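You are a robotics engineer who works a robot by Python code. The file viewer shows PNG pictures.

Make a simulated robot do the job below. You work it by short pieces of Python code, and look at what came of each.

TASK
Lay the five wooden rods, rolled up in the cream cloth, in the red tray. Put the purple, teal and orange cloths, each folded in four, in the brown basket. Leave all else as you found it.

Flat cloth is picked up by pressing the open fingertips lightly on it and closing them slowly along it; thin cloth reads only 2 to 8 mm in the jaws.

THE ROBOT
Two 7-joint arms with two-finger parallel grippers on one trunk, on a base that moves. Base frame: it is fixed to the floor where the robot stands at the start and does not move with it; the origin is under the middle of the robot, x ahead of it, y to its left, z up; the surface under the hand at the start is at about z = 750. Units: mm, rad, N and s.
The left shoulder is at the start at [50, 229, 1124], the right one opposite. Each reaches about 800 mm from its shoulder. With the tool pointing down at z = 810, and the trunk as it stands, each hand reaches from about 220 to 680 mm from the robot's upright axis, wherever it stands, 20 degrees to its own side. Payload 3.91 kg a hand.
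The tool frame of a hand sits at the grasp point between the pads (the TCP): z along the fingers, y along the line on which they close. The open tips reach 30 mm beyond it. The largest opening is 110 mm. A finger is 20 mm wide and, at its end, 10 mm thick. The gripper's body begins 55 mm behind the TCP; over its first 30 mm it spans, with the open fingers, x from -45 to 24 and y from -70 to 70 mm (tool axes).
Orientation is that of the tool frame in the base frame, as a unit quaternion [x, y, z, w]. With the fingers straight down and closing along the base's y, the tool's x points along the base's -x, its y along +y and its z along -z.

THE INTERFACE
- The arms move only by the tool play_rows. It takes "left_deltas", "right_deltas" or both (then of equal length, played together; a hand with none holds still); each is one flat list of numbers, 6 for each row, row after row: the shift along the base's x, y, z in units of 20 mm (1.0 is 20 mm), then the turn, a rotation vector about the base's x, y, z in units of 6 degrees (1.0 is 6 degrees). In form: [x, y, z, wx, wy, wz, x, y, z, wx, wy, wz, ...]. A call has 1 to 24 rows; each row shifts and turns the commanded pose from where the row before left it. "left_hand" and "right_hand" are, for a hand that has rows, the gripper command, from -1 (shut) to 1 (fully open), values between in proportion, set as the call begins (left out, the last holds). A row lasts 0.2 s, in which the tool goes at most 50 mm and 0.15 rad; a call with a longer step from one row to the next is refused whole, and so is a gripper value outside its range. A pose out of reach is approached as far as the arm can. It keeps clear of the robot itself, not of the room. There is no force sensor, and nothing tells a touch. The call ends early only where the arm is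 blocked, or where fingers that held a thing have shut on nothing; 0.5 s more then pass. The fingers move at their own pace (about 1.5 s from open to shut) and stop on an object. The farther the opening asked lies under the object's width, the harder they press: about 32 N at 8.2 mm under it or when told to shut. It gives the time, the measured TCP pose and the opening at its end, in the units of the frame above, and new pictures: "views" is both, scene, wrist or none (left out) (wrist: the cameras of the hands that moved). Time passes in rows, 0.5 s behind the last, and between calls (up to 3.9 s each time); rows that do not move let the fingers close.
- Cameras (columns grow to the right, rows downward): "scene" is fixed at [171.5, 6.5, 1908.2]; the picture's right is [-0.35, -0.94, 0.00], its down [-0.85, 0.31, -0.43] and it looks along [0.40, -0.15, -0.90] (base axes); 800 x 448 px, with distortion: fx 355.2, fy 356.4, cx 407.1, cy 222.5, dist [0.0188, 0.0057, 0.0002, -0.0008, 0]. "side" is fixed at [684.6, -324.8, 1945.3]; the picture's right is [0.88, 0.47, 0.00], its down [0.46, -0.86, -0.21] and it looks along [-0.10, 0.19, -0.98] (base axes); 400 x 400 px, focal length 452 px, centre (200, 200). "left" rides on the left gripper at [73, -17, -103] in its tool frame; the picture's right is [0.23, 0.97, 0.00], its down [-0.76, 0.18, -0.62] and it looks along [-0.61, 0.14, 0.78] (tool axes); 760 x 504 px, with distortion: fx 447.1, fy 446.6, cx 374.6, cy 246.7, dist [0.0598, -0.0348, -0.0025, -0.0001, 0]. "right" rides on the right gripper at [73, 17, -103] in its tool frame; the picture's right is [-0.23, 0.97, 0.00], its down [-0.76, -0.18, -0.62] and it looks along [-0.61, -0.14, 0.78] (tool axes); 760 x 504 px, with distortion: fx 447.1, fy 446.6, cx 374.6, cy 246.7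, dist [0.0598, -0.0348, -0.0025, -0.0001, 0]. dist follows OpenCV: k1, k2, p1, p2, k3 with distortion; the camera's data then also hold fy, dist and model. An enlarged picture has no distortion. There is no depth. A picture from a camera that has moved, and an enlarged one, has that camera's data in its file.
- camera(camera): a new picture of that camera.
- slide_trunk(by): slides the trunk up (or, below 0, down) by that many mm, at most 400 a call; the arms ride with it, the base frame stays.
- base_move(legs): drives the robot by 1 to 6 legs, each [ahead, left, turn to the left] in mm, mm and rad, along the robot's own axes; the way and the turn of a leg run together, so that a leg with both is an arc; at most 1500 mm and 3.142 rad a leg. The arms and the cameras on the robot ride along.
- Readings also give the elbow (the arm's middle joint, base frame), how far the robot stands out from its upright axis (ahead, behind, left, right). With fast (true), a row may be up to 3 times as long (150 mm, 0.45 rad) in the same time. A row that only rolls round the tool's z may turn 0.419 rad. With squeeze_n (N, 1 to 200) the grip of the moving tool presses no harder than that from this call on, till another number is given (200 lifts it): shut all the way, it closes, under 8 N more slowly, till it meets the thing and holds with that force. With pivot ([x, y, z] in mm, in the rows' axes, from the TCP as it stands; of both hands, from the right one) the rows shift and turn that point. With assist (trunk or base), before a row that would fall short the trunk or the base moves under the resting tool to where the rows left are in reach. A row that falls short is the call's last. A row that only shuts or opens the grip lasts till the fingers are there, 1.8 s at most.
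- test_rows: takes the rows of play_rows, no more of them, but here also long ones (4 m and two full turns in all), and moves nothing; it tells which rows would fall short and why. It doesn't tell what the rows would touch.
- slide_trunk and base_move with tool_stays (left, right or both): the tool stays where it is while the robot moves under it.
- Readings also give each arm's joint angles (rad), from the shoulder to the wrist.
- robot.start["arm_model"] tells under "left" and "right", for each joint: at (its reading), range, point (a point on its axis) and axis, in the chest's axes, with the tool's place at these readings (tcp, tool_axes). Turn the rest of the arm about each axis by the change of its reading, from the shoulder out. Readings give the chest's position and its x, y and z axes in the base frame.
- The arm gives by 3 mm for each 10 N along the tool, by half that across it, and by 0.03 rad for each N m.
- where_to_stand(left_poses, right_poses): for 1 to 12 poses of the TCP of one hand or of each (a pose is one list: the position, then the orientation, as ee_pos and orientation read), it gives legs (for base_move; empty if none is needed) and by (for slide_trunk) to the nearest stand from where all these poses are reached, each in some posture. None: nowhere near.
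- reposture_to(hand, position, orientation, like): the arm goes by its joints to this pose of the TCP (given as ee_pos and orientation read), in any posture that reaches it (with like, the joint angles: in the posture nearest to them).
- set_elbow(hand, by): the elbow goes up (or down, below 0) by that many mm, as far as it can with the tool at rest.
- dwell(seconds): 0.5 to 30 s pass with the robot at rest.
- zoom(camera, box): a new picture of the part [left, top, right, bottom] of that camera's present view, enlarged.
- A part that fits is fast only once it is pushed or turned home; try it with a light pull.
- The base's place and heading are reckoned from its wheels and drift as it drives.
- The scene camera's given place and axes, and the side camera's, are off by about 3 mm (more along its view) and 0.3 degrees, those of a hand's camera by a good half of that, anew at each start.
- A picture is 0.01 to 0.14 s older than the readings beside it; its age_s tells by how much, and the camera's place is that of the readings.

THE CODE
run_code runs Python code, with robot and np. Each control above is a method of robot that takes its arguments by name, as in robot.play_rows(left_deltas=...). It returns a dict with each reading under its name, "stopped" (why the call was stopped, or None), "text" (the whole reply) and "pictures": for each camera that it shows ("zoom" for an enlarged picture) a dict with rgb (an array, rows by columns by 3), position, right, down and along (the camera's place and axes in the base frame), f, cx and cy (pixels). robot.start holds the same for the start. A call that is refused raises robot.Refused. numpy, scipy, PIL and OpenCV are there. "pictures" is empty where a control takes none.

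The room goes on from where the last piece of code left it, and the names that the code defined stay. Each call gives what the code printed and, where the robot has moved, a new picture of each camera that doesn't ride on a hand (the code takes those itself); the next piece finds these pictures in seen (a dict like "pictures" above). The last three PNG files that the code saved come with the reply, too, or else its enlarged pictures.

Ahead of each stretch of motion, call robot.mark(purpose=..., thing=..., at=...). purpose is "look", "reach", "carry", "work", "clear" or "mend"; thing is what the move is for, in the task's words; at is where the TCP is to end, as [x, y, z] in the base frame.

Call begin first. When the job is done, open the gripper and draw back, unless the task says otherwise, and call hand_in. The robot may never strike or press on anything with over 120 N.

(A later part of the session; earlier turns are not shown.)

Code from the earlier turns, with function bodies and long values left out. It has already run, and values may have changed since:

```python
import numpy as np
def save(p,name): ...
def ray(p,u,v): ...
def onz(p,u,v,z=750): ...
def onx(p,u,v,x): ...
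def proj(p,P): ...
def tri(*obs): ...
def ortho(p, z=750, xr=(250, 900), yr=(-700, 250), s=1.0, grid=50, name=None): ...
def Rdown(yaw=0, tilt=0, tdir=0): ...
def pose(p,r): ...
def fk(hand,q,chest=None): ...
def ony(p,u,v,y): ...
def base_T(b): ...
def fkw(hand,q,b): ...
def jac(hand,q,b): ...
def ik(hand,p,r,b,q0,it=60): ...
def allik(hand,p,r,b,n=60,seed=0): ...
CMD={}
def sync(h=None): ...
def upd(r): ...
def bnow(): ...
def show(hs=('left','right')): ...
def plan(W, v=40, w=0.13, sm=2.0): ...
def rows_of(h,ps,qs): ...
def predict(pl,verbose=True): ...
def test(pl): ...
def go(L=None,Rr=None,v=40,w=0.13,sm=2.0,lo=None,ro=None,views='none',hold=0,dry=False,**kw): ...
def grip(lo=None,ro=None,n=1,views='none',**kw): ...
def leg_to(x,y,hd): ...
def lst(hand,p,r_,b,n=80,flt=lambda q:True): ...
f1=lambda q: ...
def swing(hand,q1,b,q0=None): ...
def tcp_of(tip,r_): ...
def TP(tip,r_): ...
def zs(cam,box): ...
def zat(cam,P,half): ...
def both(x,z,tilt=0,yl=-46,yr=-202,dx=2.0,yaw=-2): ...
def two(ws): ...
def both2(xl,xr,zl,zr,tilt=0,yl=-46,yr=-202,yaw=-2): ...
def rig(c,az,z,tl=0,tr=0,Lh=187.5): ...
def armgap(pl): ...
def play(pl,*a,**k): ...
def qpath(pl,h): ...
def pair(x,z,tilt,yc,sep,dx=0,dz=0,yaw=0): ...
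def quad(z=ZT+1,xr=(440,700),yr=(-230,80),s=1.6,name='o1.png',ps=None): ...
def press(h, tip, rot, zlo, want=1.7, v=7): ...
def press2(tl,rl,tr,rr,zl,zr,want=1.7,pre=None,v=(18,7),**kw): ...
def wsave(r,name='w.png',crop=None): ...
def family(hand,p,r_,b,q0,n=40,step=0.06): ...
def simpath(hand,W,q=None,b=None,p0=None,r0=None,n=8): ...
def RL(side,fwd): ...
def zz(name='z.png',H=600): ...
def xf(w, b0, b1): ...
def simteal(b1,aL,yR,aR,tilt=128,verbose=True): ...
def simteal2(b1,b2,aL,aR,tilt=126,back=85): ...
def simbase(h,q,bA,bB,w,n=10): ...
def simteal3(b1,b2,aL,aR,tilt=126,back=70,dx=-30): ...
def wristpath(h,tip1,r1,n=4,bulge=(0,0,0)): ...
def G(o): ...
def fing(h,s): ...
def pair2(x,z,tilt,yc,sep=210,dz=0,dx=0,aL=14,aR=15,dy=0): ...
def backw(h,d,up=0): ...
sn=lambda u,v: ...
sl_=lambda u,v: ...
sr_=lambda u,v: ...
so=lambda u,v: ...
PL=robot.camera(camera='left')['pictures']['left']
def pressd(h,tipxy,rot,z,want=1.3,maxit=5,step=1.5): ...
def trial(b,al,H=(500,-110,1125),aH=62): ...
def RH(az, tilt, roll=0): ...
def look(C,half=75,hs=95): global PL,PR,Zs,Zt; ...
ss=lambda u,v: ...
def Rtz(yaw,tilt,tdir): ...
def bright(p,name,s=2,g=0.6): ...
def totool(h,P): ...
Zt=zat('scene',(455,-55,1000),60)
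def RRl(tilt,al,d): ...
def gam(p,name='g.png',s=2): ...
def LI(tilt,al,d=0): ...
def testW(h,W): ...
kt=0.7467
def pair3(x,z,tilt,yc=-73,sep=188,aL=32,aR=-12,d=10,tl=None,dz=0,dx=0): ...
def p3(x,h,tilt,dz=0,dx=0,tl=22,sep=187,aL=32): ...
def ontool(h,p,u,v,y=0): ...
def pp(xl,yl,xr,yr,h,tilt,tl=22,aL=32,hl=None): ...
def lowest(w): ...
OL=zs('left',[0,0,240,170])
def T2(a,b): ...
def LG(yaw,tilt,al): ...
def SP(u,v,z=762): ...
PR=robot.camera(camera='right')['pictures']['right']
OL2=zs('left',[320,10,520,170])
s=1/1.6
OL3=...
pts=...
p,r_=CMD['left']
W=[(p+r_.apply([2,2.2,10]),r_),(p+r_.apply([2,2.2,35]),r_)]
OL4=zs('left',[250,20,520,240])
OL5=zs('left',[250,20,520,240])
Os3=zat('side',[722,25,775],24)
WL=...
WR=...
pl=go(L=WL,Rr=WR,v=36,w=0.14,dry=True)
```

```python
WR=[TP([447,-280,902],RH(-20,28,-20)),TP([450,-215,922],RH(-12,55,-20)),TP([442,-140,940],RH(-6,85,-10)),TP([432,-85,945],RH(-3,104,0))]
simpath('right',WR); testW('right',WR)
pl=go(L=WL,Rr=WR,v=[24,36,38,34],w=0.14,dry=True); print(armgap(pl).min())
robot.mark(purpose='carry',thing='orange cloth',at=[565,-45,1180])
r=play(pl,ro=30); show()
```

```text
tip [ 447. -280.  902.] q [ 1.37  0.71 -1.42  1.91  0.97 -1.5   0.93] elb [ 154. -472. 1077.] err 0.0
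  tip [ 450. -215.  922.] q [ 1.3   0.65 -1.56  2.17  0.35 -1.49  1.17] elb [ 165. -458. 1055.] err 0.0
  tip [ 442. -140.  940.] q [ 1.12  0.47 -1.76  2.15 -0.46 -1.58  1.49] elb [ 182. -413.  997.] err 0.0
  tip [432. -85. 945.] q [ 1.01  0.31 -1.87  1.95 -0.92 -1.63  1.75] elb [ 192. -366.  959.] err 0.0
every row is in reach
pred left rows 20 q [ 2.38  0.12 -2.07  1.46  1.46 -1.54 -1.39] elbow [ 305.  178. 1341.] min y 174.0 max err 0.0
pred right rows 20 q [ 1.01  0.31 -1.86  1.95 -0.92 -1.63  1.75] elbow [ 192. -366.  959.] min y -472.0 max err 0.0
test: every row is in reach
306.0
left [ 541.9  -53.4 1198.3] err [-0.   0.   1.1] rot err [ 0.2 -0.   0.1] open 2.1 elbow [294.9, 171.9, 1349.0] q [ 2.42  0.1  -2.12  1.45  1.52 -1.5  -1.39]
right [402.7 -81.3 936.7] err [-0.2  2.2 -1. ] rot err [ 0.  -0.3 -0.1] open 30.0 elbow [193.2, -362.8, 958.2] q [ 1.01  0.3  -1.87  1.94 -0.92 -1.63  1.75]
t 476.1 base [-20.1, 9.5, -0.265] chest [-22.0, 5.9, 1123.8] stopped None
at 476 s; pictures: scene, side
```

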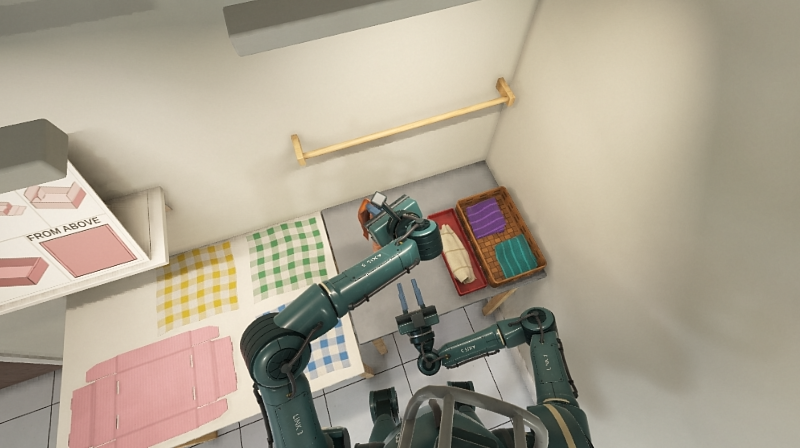

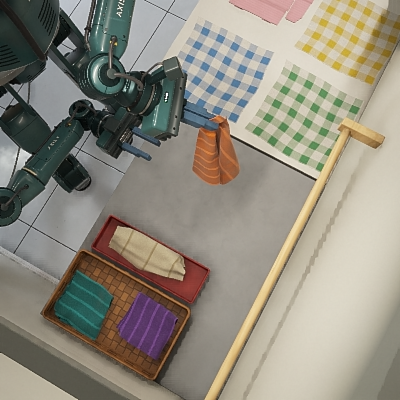

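```python
look([555,-45,1000],half=70,hs=100)
gam(PR,'r.png'); P1=PR
```

```text
scales [0.7466666666666667, 0.6666666666666666] split at 1071
at 479 s; pictures: w.png, z.png, r.png
```

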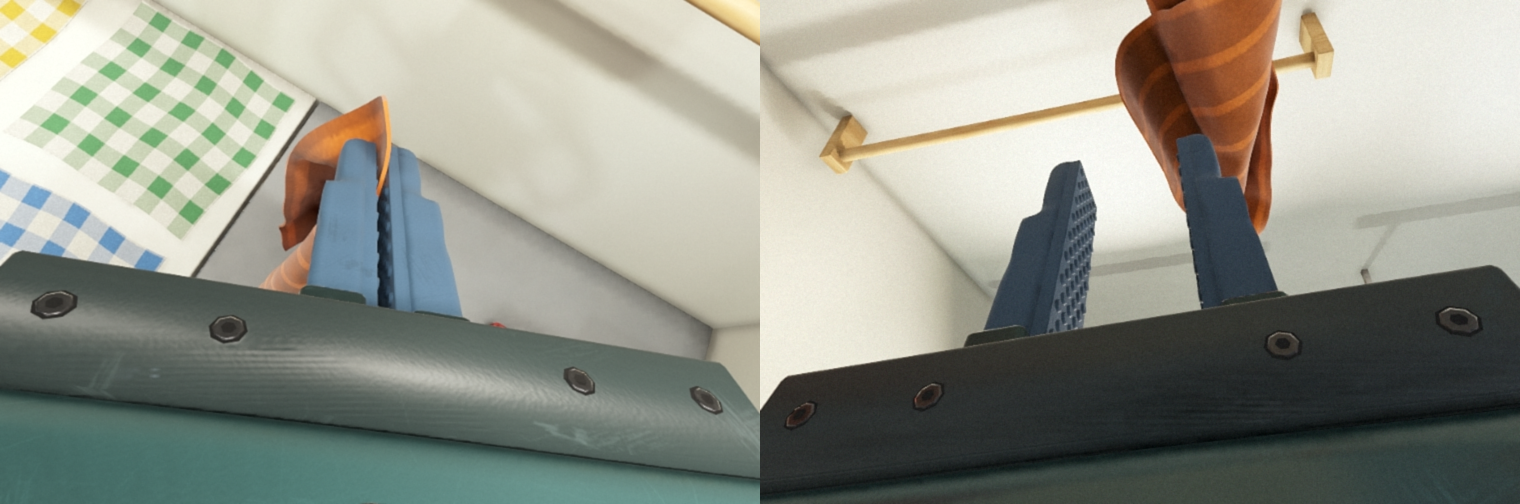

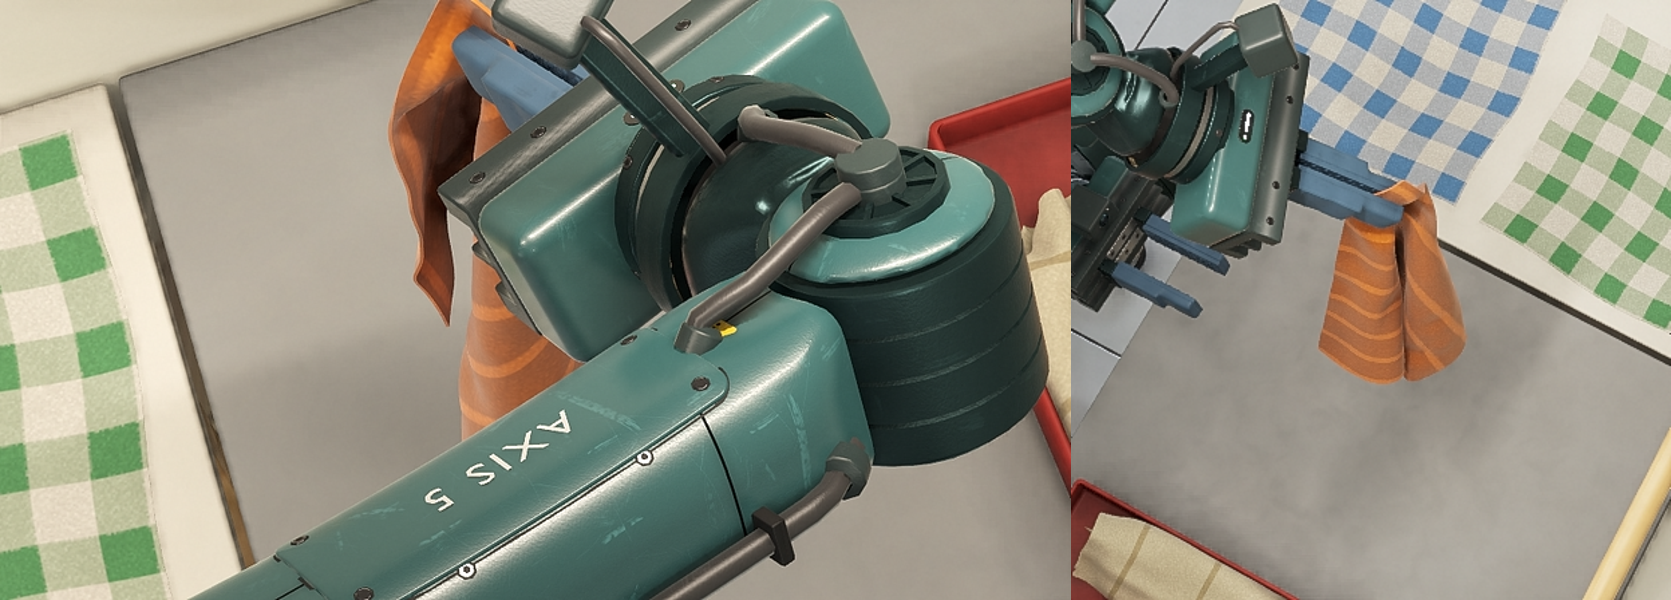

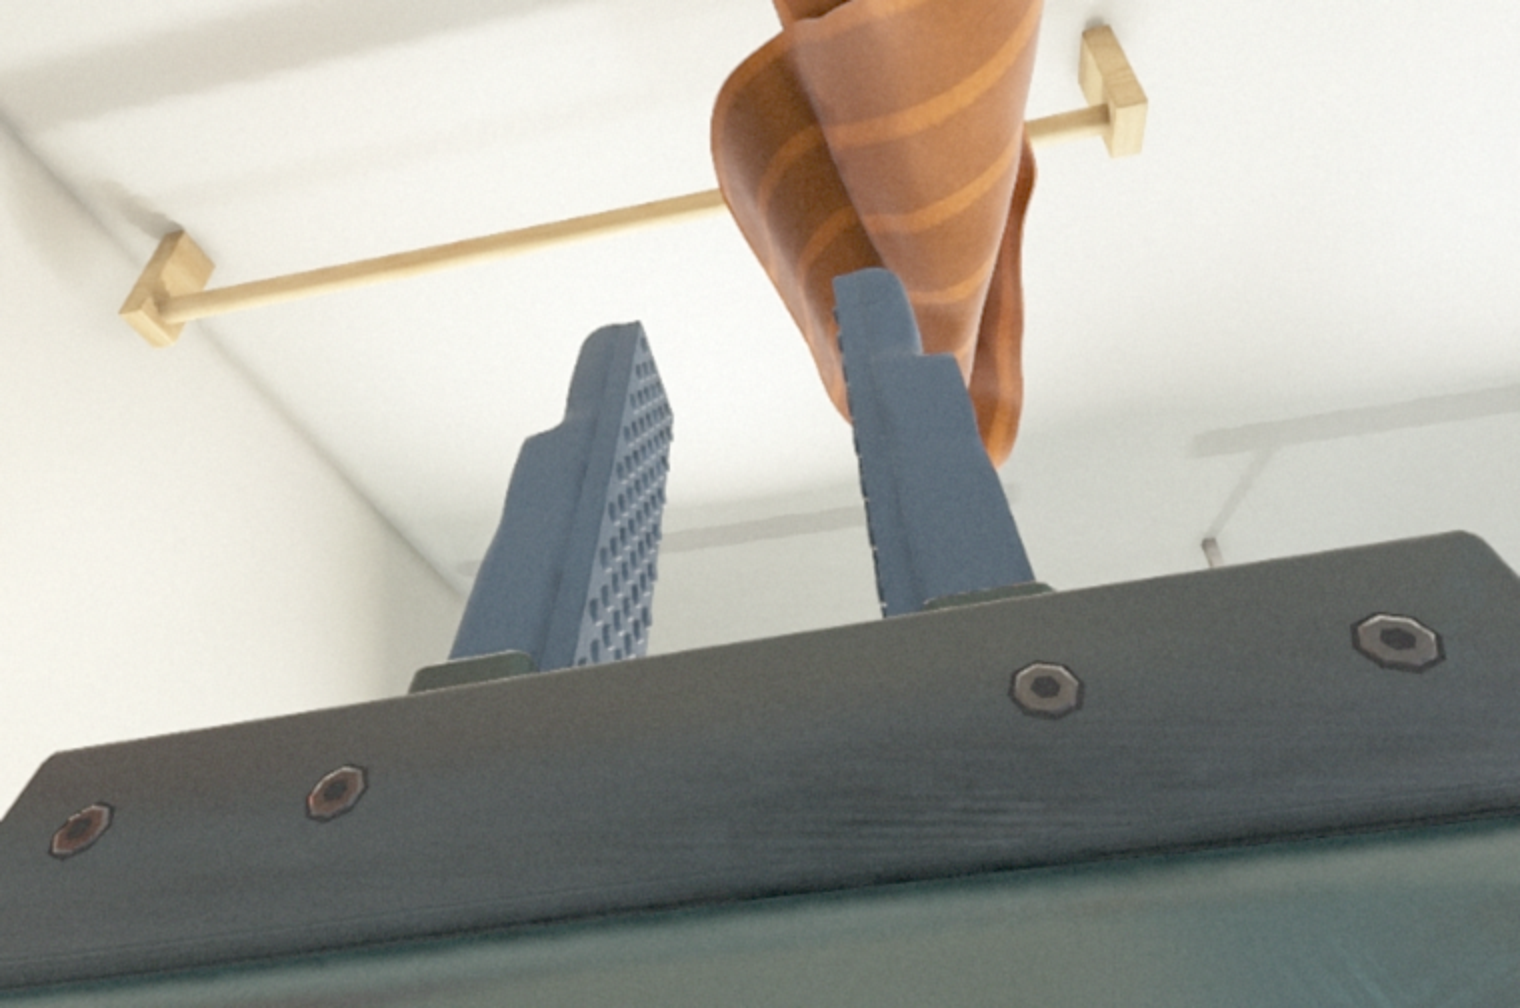

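```python
print('C3',tri((PL,284,250),(Zt,447*kt,325*kt)),tri((PL,281,228),(Zt,415*kt,277*kt)))
Za=zs('left',[240,160,340,300]); Zb=zs('side',[185,110,255,190]); Zc=zs('scene',[352,195,382,255])
gam(Za,'a.png',1.2); gam(Zb,'b.png',2.2); gam(Zc,'c.png',1.6)
print(Za['rgb'].shape,Zb['rgb'].shape,Zc['rgb'].shape)
```

```text
C3 (array([568.7,  -8.6, 981.6]), [3.8, 3.8]) (array([ 572.1,   -3.8, 1022.3]), [2.6, 2.6])
(505, 760, 3) (400, 400, 3) (448, 800, 3)
at 480 s; pictures: a.png, b.png, c.png
```

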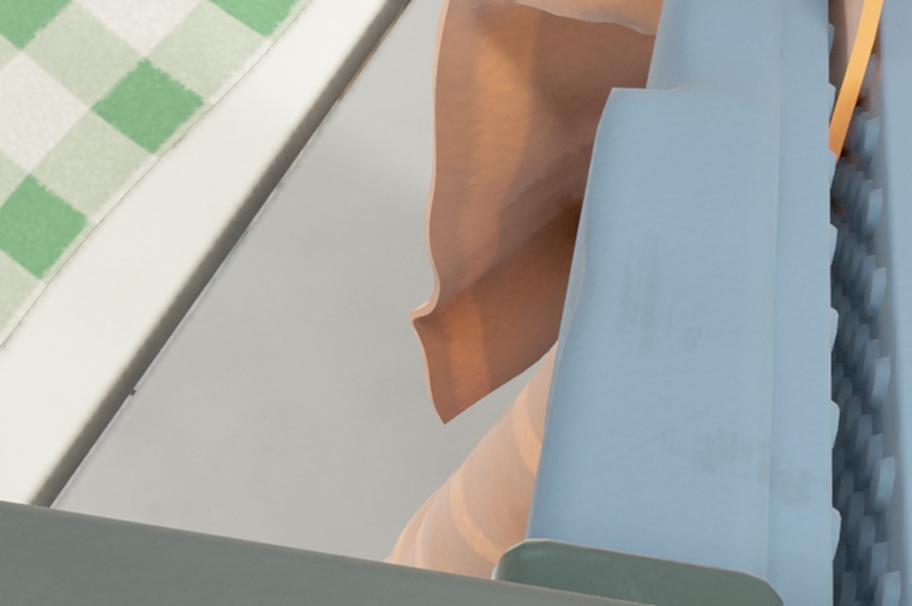

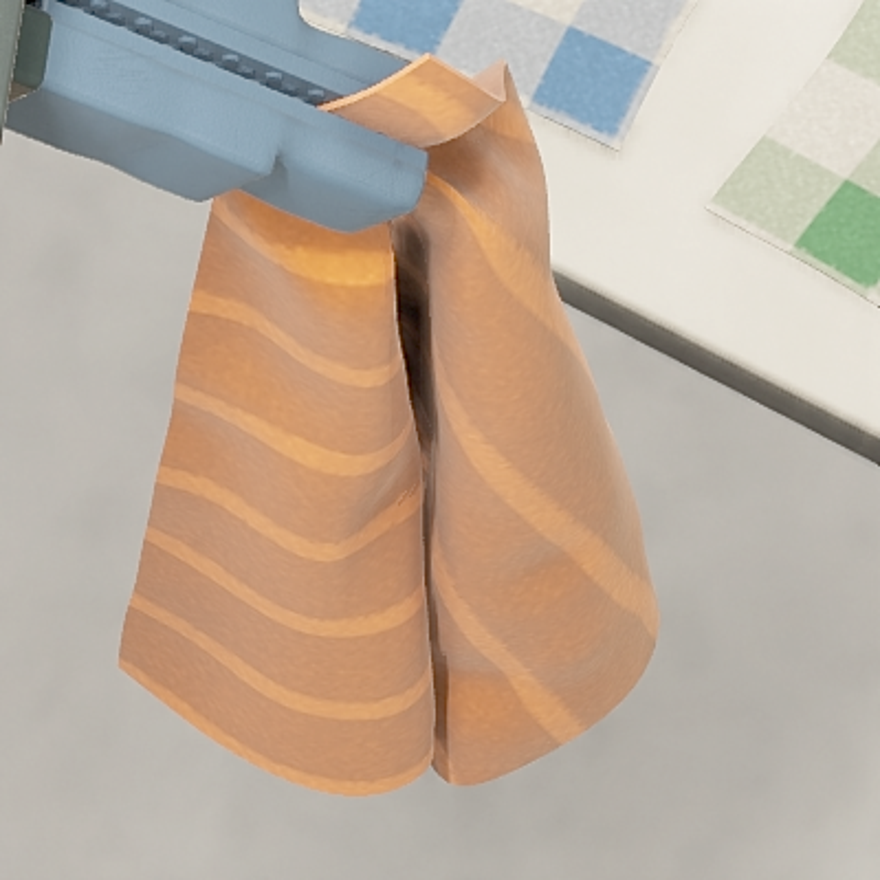

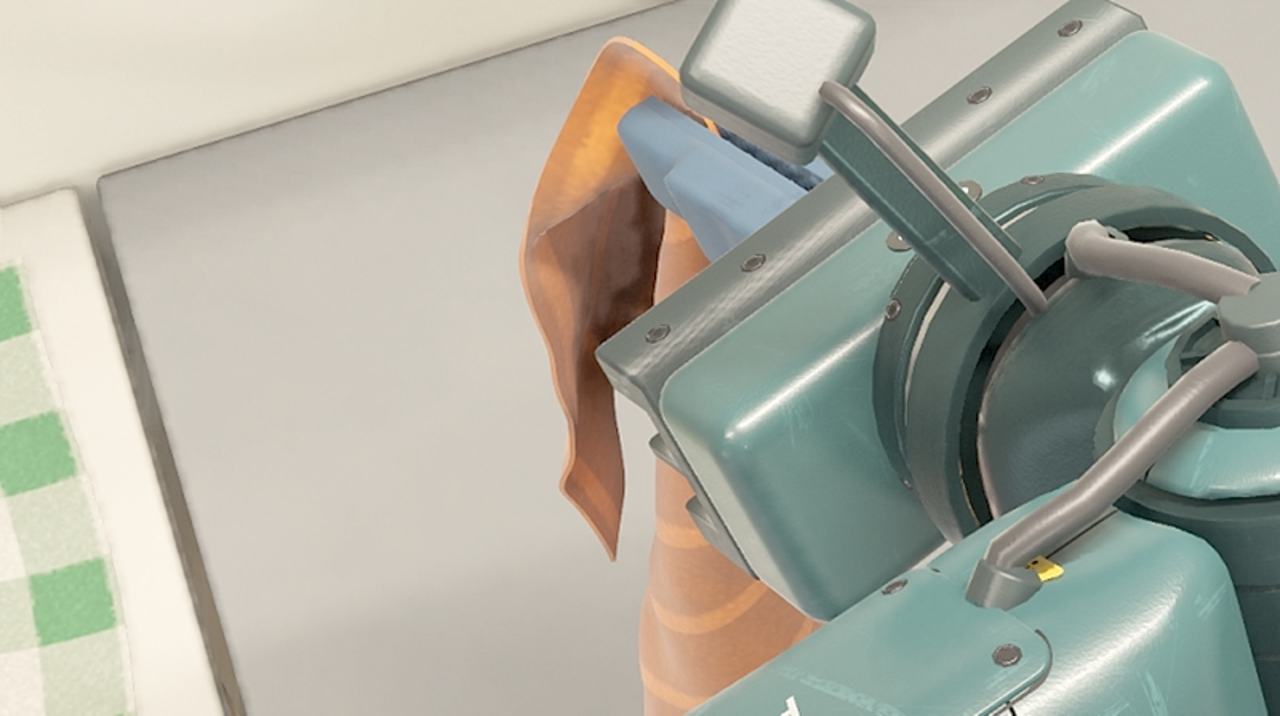

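```python
print('C3',tri((Za,445/1.2,422/1.2),(Zc,615/1.6,561/1.6)))
print('kink',tri((Za,413/1.2,318/1.2),(Zc,561/1.6,488/1.6)))
for z in (975,965,955): print('bottom edge',z,onz(Za,555/1.2,342/1.2,z).round(),onz(Zc,623/1.6,480/1.6,z).round(),onz(Zc,612/1.6,400/1.6,z).round())
def line_at(p,u,v,zs_): return [tuple(onz(p,u,v,z)[:2].round()) for z in zs_]
print('scene sil',[line_at(Zc,u/1.6,v/1.6,(995,)) for u,v in [(657,440),(655,500),(642,600),(640,660)]],[line_at(Zc,u/1.6,v/1.6,(950,)) for u,v in [(657,440),(655,500),(642,600),(640,660)]])
print('wristR sil',[line_at(PR,u/2,v/2,(995,)) for u,v in [(1040,10),(1027,110),(1005,200)]])
print('wristL sil',[line_at(Za,u/1.2,v/1.2,(995,950)) for u,v in [(555,342),(470,455),(390,555)]])
print('side sil',[line_at(Zb,u/2.2,v/2.2,(995,950)) for u,v in [(150,520),(120,662)]])
print('near pt',tri((Zb,120/2.2,662/2.2),(Za,390/1.2,555/1.2)))
```

```text
C3 (array([566.5, -12. , 982.8]), [1.0, 1.0])
kink (array([ 568.2,   -5.2, 1028.3]), [0.8, 0.8])
bottom edge 975 [592. -19. 975.] [588. -21. 975.] [609. -25. 975.]
bottom edge 965 [595. -18. 965.] [593. -21. 965.] [614. -25. 965.]
bottom edge 955 [597. -17. 955.] [597. -22. 955.] [619. -25. 955.]
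scene sil [[(np.float64(586.0), np.float64(-31.0))], [(np.float64(572.0), np.float64(-26.0))], [(np.float64(549.0), np.float64(-15.0))], [(np.float64(535.0), np.float64(-11.0))]] [[(np.float64(607.0), np.float64(-33.0))], [(np.float64(592.0), np.float64(-27.0))], [(np.float64(568.0), np.float64(-17.0))], [(np.float64(553.0), np.float64(-11.0))]]
wristR sil [[(np.float64(612.0), np.float64(-2.0))], [(np.float64(561.0), np.float64(-15.0))], [(np.float64(523.0), np.float64(-27.0))]]
wristL sil [[(np.float64(586.0), np.float64(-21.0)), (np.float64(599.0), np.float64(-17.0))], [(np.float64(562.0), np.float64(-19.0)), (np.float64(571.0), np.float64(-14.0))], [(np.float64(541.0), np.float64(-17.0)), (np.float64(547.0), np.float64(-11.0))]]
side sil [[(np.float64(528.0), np.float64(-63.0)), (np.float64(521.0), np.float64(-51.0))], [(np.float64(537.0), np.float64(-92.0)), (np.float64(530.0), np.float64(-81.0))]]
near pt (array([537.5, -39.8, 916.3]), [35.0, 35.0])
at 480 s; pictures: none, as the robot has not moved
```

```python
WL=[TP([557,-53,1175],RH(32,55,180)),TP([550,-60,1170],RH(42,55,180))]
WR=[TP([446,-36,958],RH(-5,104,0)),TP([484,-20,975],RH(-7,104,0))]
pl=go(L=WL,Rr=WR,v=28,w=0.1,dry=True); print(armgap(pl).min())
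robot.mark(purpose='reach',thing='orange cloth',at=[484,-20,975])
r=play(pl,ro=20); show()
```

```text
pred left rows 6 q [ 2.31 -0.15 -2.17  1.08  1.65 -1.77 -1.26] elbow [ 293.   93. 1320.] min y 93.0 max err 0.0
pred right rows 6 q [ 1.04  0.04 -1.74  1.69 -0.8  -1.62  1.66] elbow [ 226. -288.  963.] min y -360.0 max err 0.0
test: every row is in reach
313.0
left [ 532.   -76.4 1188.3] err [0.3 0.  1.1] rot err [ 0.3  0.  -0.2] open 2.1 elbow [295.1, 92.9, 1319.0] q [ 2.3  -0.15 -2.16  1.08  1.63 -1.78 -1.26]
right [454.7 -15.  966.7] err [-0.4  1.5 -1. ] rot err [ 0.1 -0.4  0.2] open 21.0 elbow [224.0, -287.0, 960.0] q [ 1.02  0.04 -1.74  1.69 -0.82 -1.61  1.66]
t 481.5 base [-20.1, 9.5, -0.265] chest [-22.1, 6.0, 1124.1] stopped None
at 482 s; pictures: scene, side
```

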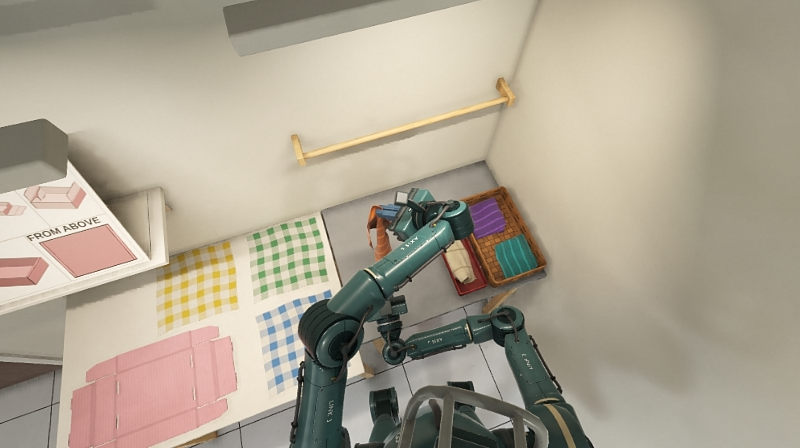

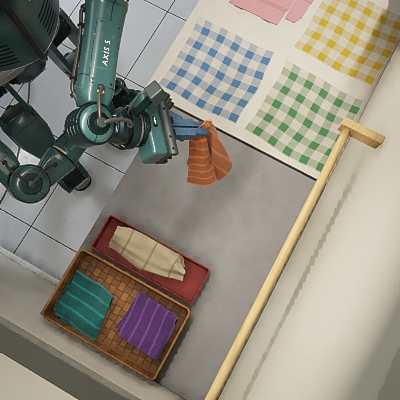

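```python
look([535,-30,990],half=40,hs=70)
Zr1=zs('right',[290,0,530,180]); gam(Zr1,'r.png',1.5); P1=PR
Za=zs('left',[240,160,340,300]); gam(Za,'a.png',1.2)
```

```text
scales [0.7466666666666667, 0.6666666666666666] split at 1071
at 484 s; pictures: z.png, r.png, a.png
```

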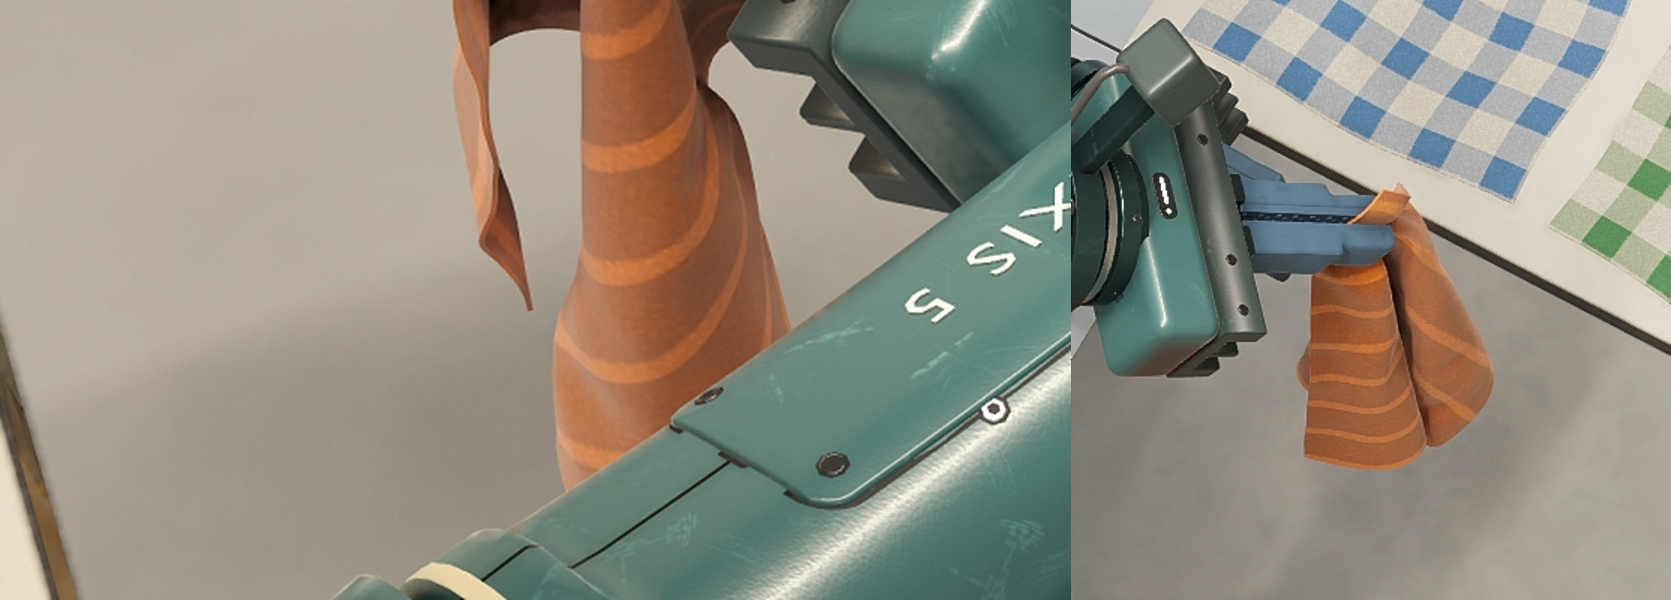

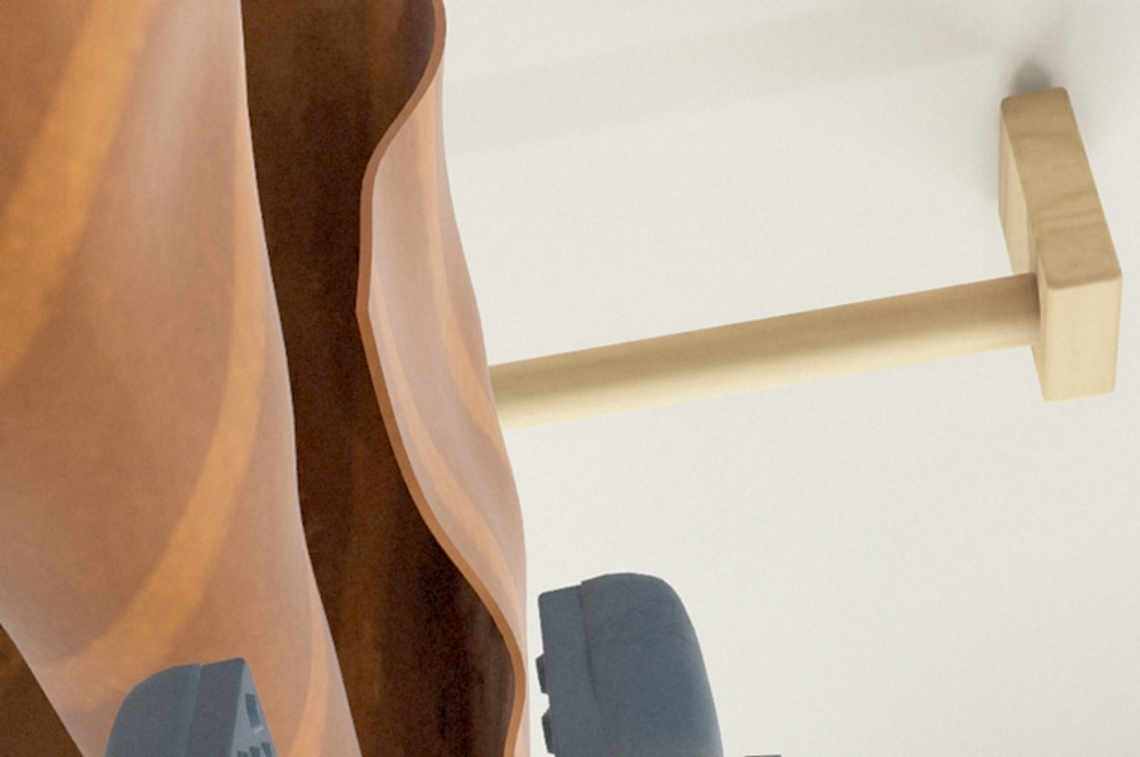

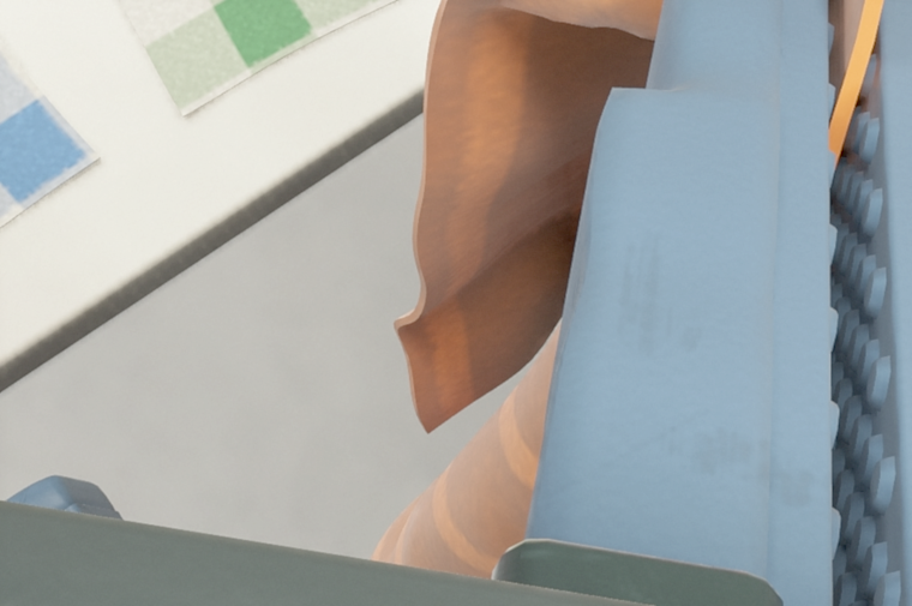

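```python
s=1/1.5
C=tri((Zr1,362*s,315*s),(Zt,530*kt,310*kt),(Za,429/1.2,433/1.2)); print('C3',C,tri((Zr1,362*s,315*s),(Zt,530*kt,310*kt)),tri((Zr1,362*s,315*s),(Za,429/1.2,433/1.2)))
K=tri((Zr1,518*s,680*s),(Za,395/1.2,325/1.2)); print('kink',K,tri((Zr1,518*s,680*s),(Zt,480*kt,243*kt)))
for u,v in [(362,315),(385,410),(415,490),(450,555),(500,630)]: print('edge',onx(Zr1,u*s,v*s,538).round(1))
for u,v in [(365,200),(400,125),(440,40)]: print('bottom',onz(Zr1,u*s,v*s,967).round(1),onz(Zr1,u*s,v*s,960).round(1))
for x in (510,525,540,555): print('lobe sil',x,[onx(Zr1,u*s,v*s,x).round() for u,v in [(275,300),(300,520),(355,750)]])
print('scene lobe',[onz(Zt,u*kt,v*kt,990).round() for u,v in [(581,150),(580,260),(556,340),(560,470)]])
```

```text
C3 (array([538.8, -27.4, 973.4]), [1.0, 2.6, 2.4]) (array([541. , -27.6, 974. ]), [1.1, 1.1]) (array([536.6, -27.4, 971.4]), [0.3, 0.3])
kink (array([ 536. ,  -20.9, 1019.3]), [0.6, 0.6]) (array([ 539.2,  -21. , 1022. ]), [1.1, 1.1])
edge [538.  -28.  972.3]
edge [538.  -28.4 983. ]
edge [538.  -27.6 993. ]
edge [ 538.   -25.8 1002. ]
edge [ 538.   -22.5 1013.3]
bottom [548.8 -27.2 967. ] [536.2 -24.5 960. ]
bottom [561.5 -24.6 967. ] [548. -22. 960.]
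bottom [577.2 -21.3 967. ] [562.5 -19.  960. ]
lobe sil 510 [array([510., -28., 952.]), array([510., -32., 973.]), array([ 510.,  -34., 1002.])]
lobe sil 525 [array([525., -32., 961.]), array([525., -36., 985.]), array([ 525.,  -39., 1016.])]
lobe sil 540 [array([540., -36., 970.]), array([540., -41., 996.]), array([ 540.,  -44., 1031.])]
lobe sil 555 [array([555., -41., 979.]), array([ 555.,  -46., 1008.]), array([ 555.,  -49., 1045.])]
scene lobe [array([565., -47., 990.]), array([542., -39., 990.]), array([527., -29., 990.]), array([500., -21., 990.])]
at 484 s; pictures: none, as the robot has not moved
```

```python
rot=RH(-13,104,0); d=rot.apply([0,0,1]); X=np.array([538,-24,991.])  # crossing point (commanded)
robot.mark(purpose='reach',thing='orange cloth',at=list((X+20*d).round()))
r=go(Rr=[TP(X-32*d,rot),TP(X-7*d,rot)],v=20,sm=1.5); show()
Zr2=zs('right',[290,40,500,220]); gam(Zr2,'r.png',1.5)
Zc=zat('scene',[535,-28,990],16); gam(Zc,'c.png',1.4)
```

```text
left [ 532.   -76.6 1188.2] err [ 0.3 -0.2  1. ] rot err [ 0.3  0.  -0.2] open 2.1 elbow [295.1, 93.0, 1318.0] q [ 2.3  -0.15 -2.16  1.08  1.63 -1.78 -1.26]
right [502.8 -14.4 981.3] err [-0.2  1.5 -0.7] rot err [-0.1 -0.5  0.1] open 21.0 elbow [236.9, -258.9, 971.2] q [ 1.06 -0.06 -1.66  1.48 -0.76 -1.58  1.66]
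t 485.8 base [-20.1, 9.5, -0.265] chest [-22.3, 6.0, 1123.0] stopped None
at 486 s; pictures: scene, side, r.png, c.png
```

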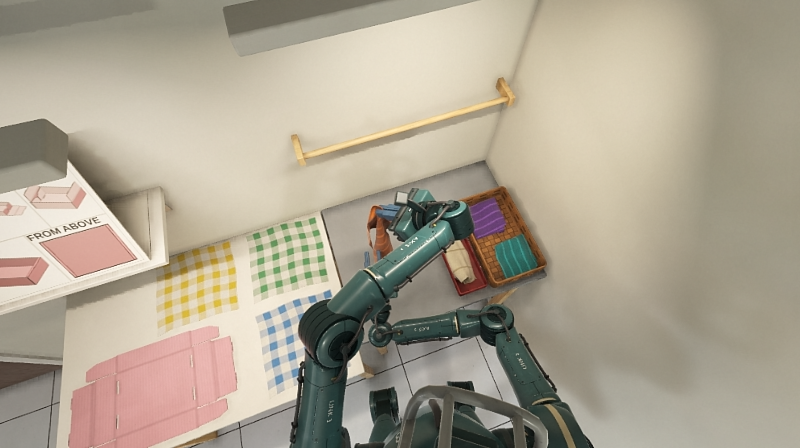

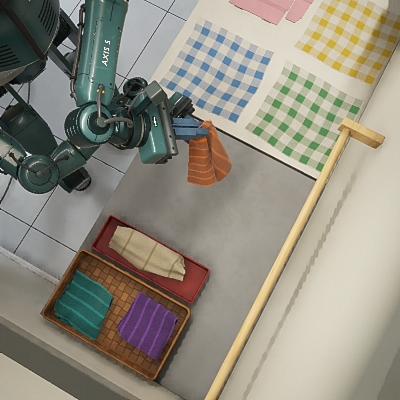

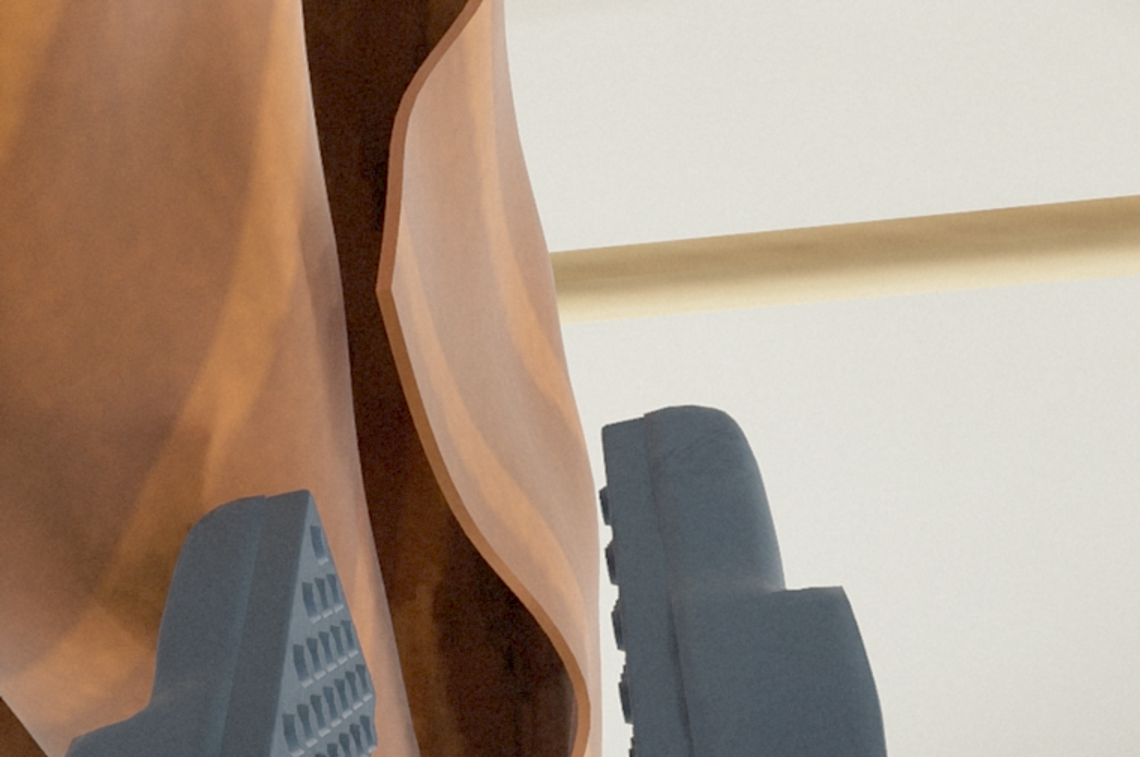

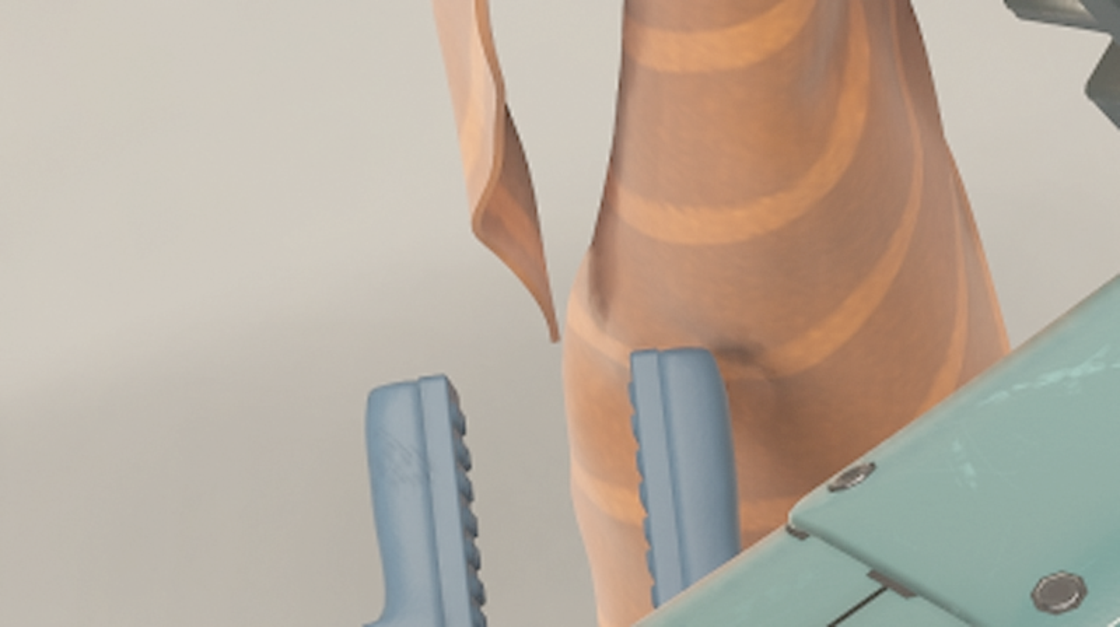

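```python
print('C3 now',tri((Zr2,385*s,290*s),(Zc,557/1.4-14,342/1.4)),tri((Zr2,385*s,290*s),(Zr1,362*s,315*s)))
n_=rot.apply([0,1,0])
r=go(Rr=[TP(X+4*d+2.5*n_,rot),TP(X+21*d+3*n_,rot)],v=12,sm=1.5); show()
Zr3=zs('right',[290,60,500,260]); gam(Zr3,'r.png',1.5)
Zc=zat('scene',[540,-28,990],16); gam(Zc,'c.png',1.4)
Za=zs('left',[240,160,340,300]); gam(Za,'a.png',1.2)
```

```text
C3 now (array([541.1, -25.9, 970.5]), [1.5, 1.5]) (array([553. , -32. , 980.7]), [1.0, 1.0])
left [ 532.   -76.6 1188.2] err [ 0.3 -0.2  1. ] rot err [ 0.3  0.  -0.2] open 2.1 elbow [295.1, 93.0, 1318.0] q [ 2.3  -0.15 -2.16  1.08  1.63 -1.78 -1.26]
right [529.8 -17.  987.9] err [-0.4  2.1 -0.9] rot err [-0.1 -0.4  0.2] open 21.0 elbow [241.0, -253.0, 978.1] q [ 1.08 -0.08 -1.63  1.39 -0.74 -1.51  1.68]
t 487.2 base [-20.1, 9.5, -0.265] chest [-22.3, 6.0, 1123.0] stopped None
at 488 s; pictures: scene, side, r.png, c.png, a.png
```

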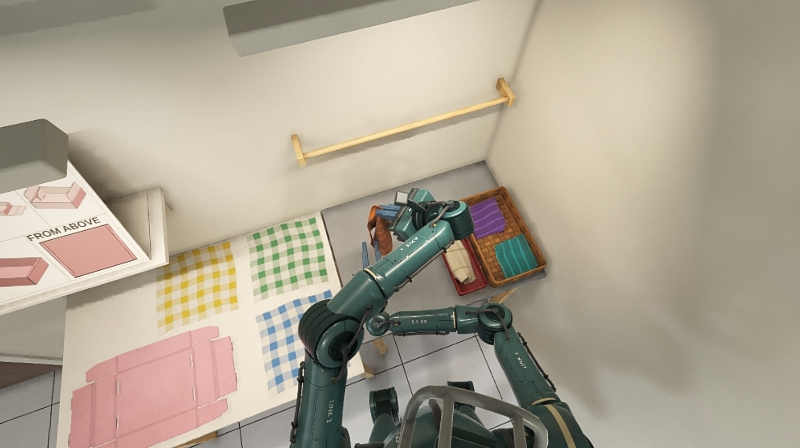

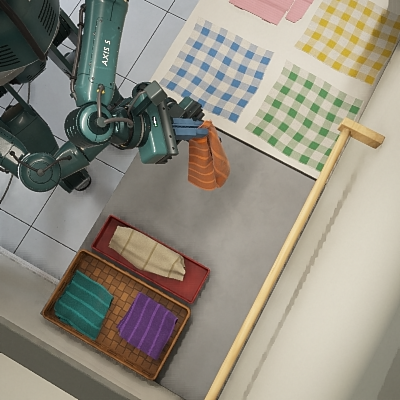

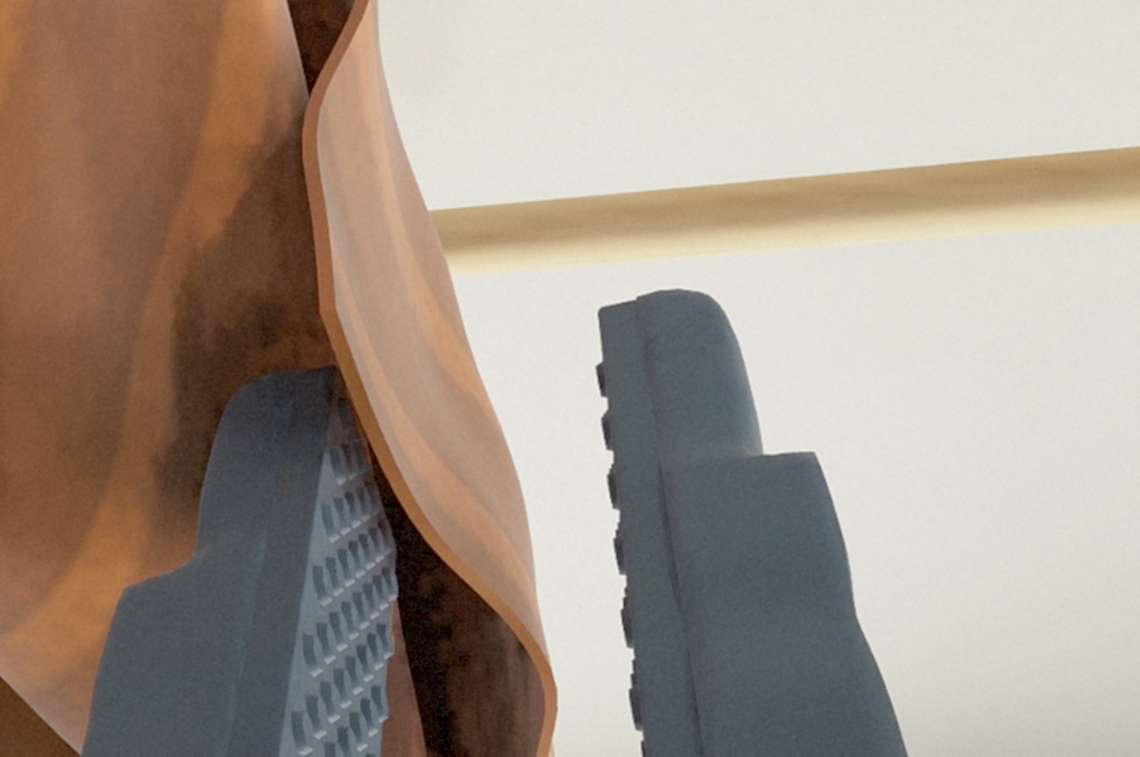

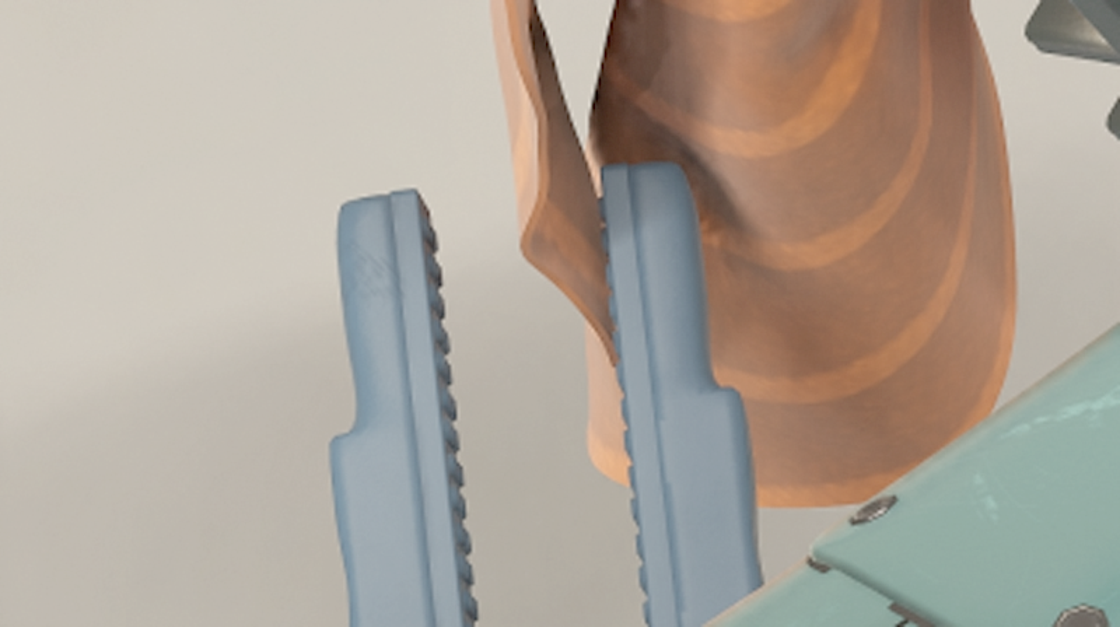

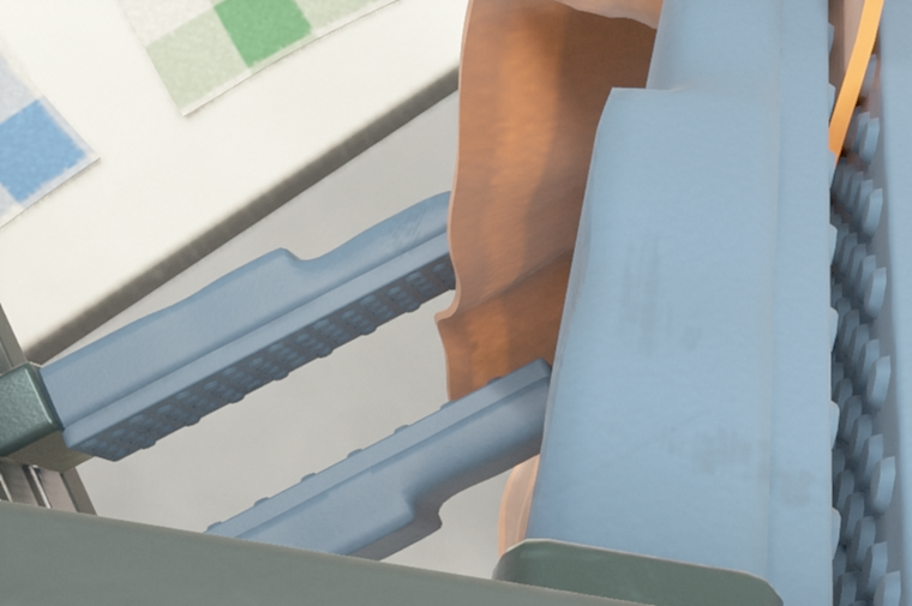

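```python
r=go(Rr=[TP(X+24*d+1*n_,rot)],v=8,sm=0.5)
r=grip(ro=0,squeeze_n=25); show()
Zr4=zs('right',[290,60,500,260]); gam(Zr4,'r.png',1.5)
Zc=zat('scene',[540,-28,990],16); gam(Zc,'c.png',1.4)
Za=zs('left',[240,60,420,300]); gam(Za,'a.png',1.4)
```

```text
left [ 532.1  -76.6 1188.2] err [ 0.4 -0.2  1. ] rot err [ 0.3  0.  -0.2] open 2.1 elbow [295.1, 93.0, 1318.0] q [ 2.3  -0.15 -2.16  1.08  1.63 -1.78 -1.26]
right [532.2 -19.5 989. ] err [-0.4  2.2 -0.5] rot err [-0.1 -0.5  0.1] open 1.9 elbow [243.0, -255.0, 983.0] q [ 1.1  -0.08 -1.64  1.39 -0.72 -1.51  1.7 ]
t 490.7 base [-20.1, 9.5, -0.265] chest [-22.3, 6.0, 1123.0] stopped None
at 491 s; pictures: scene, side, r.png, c.png, a.png
```

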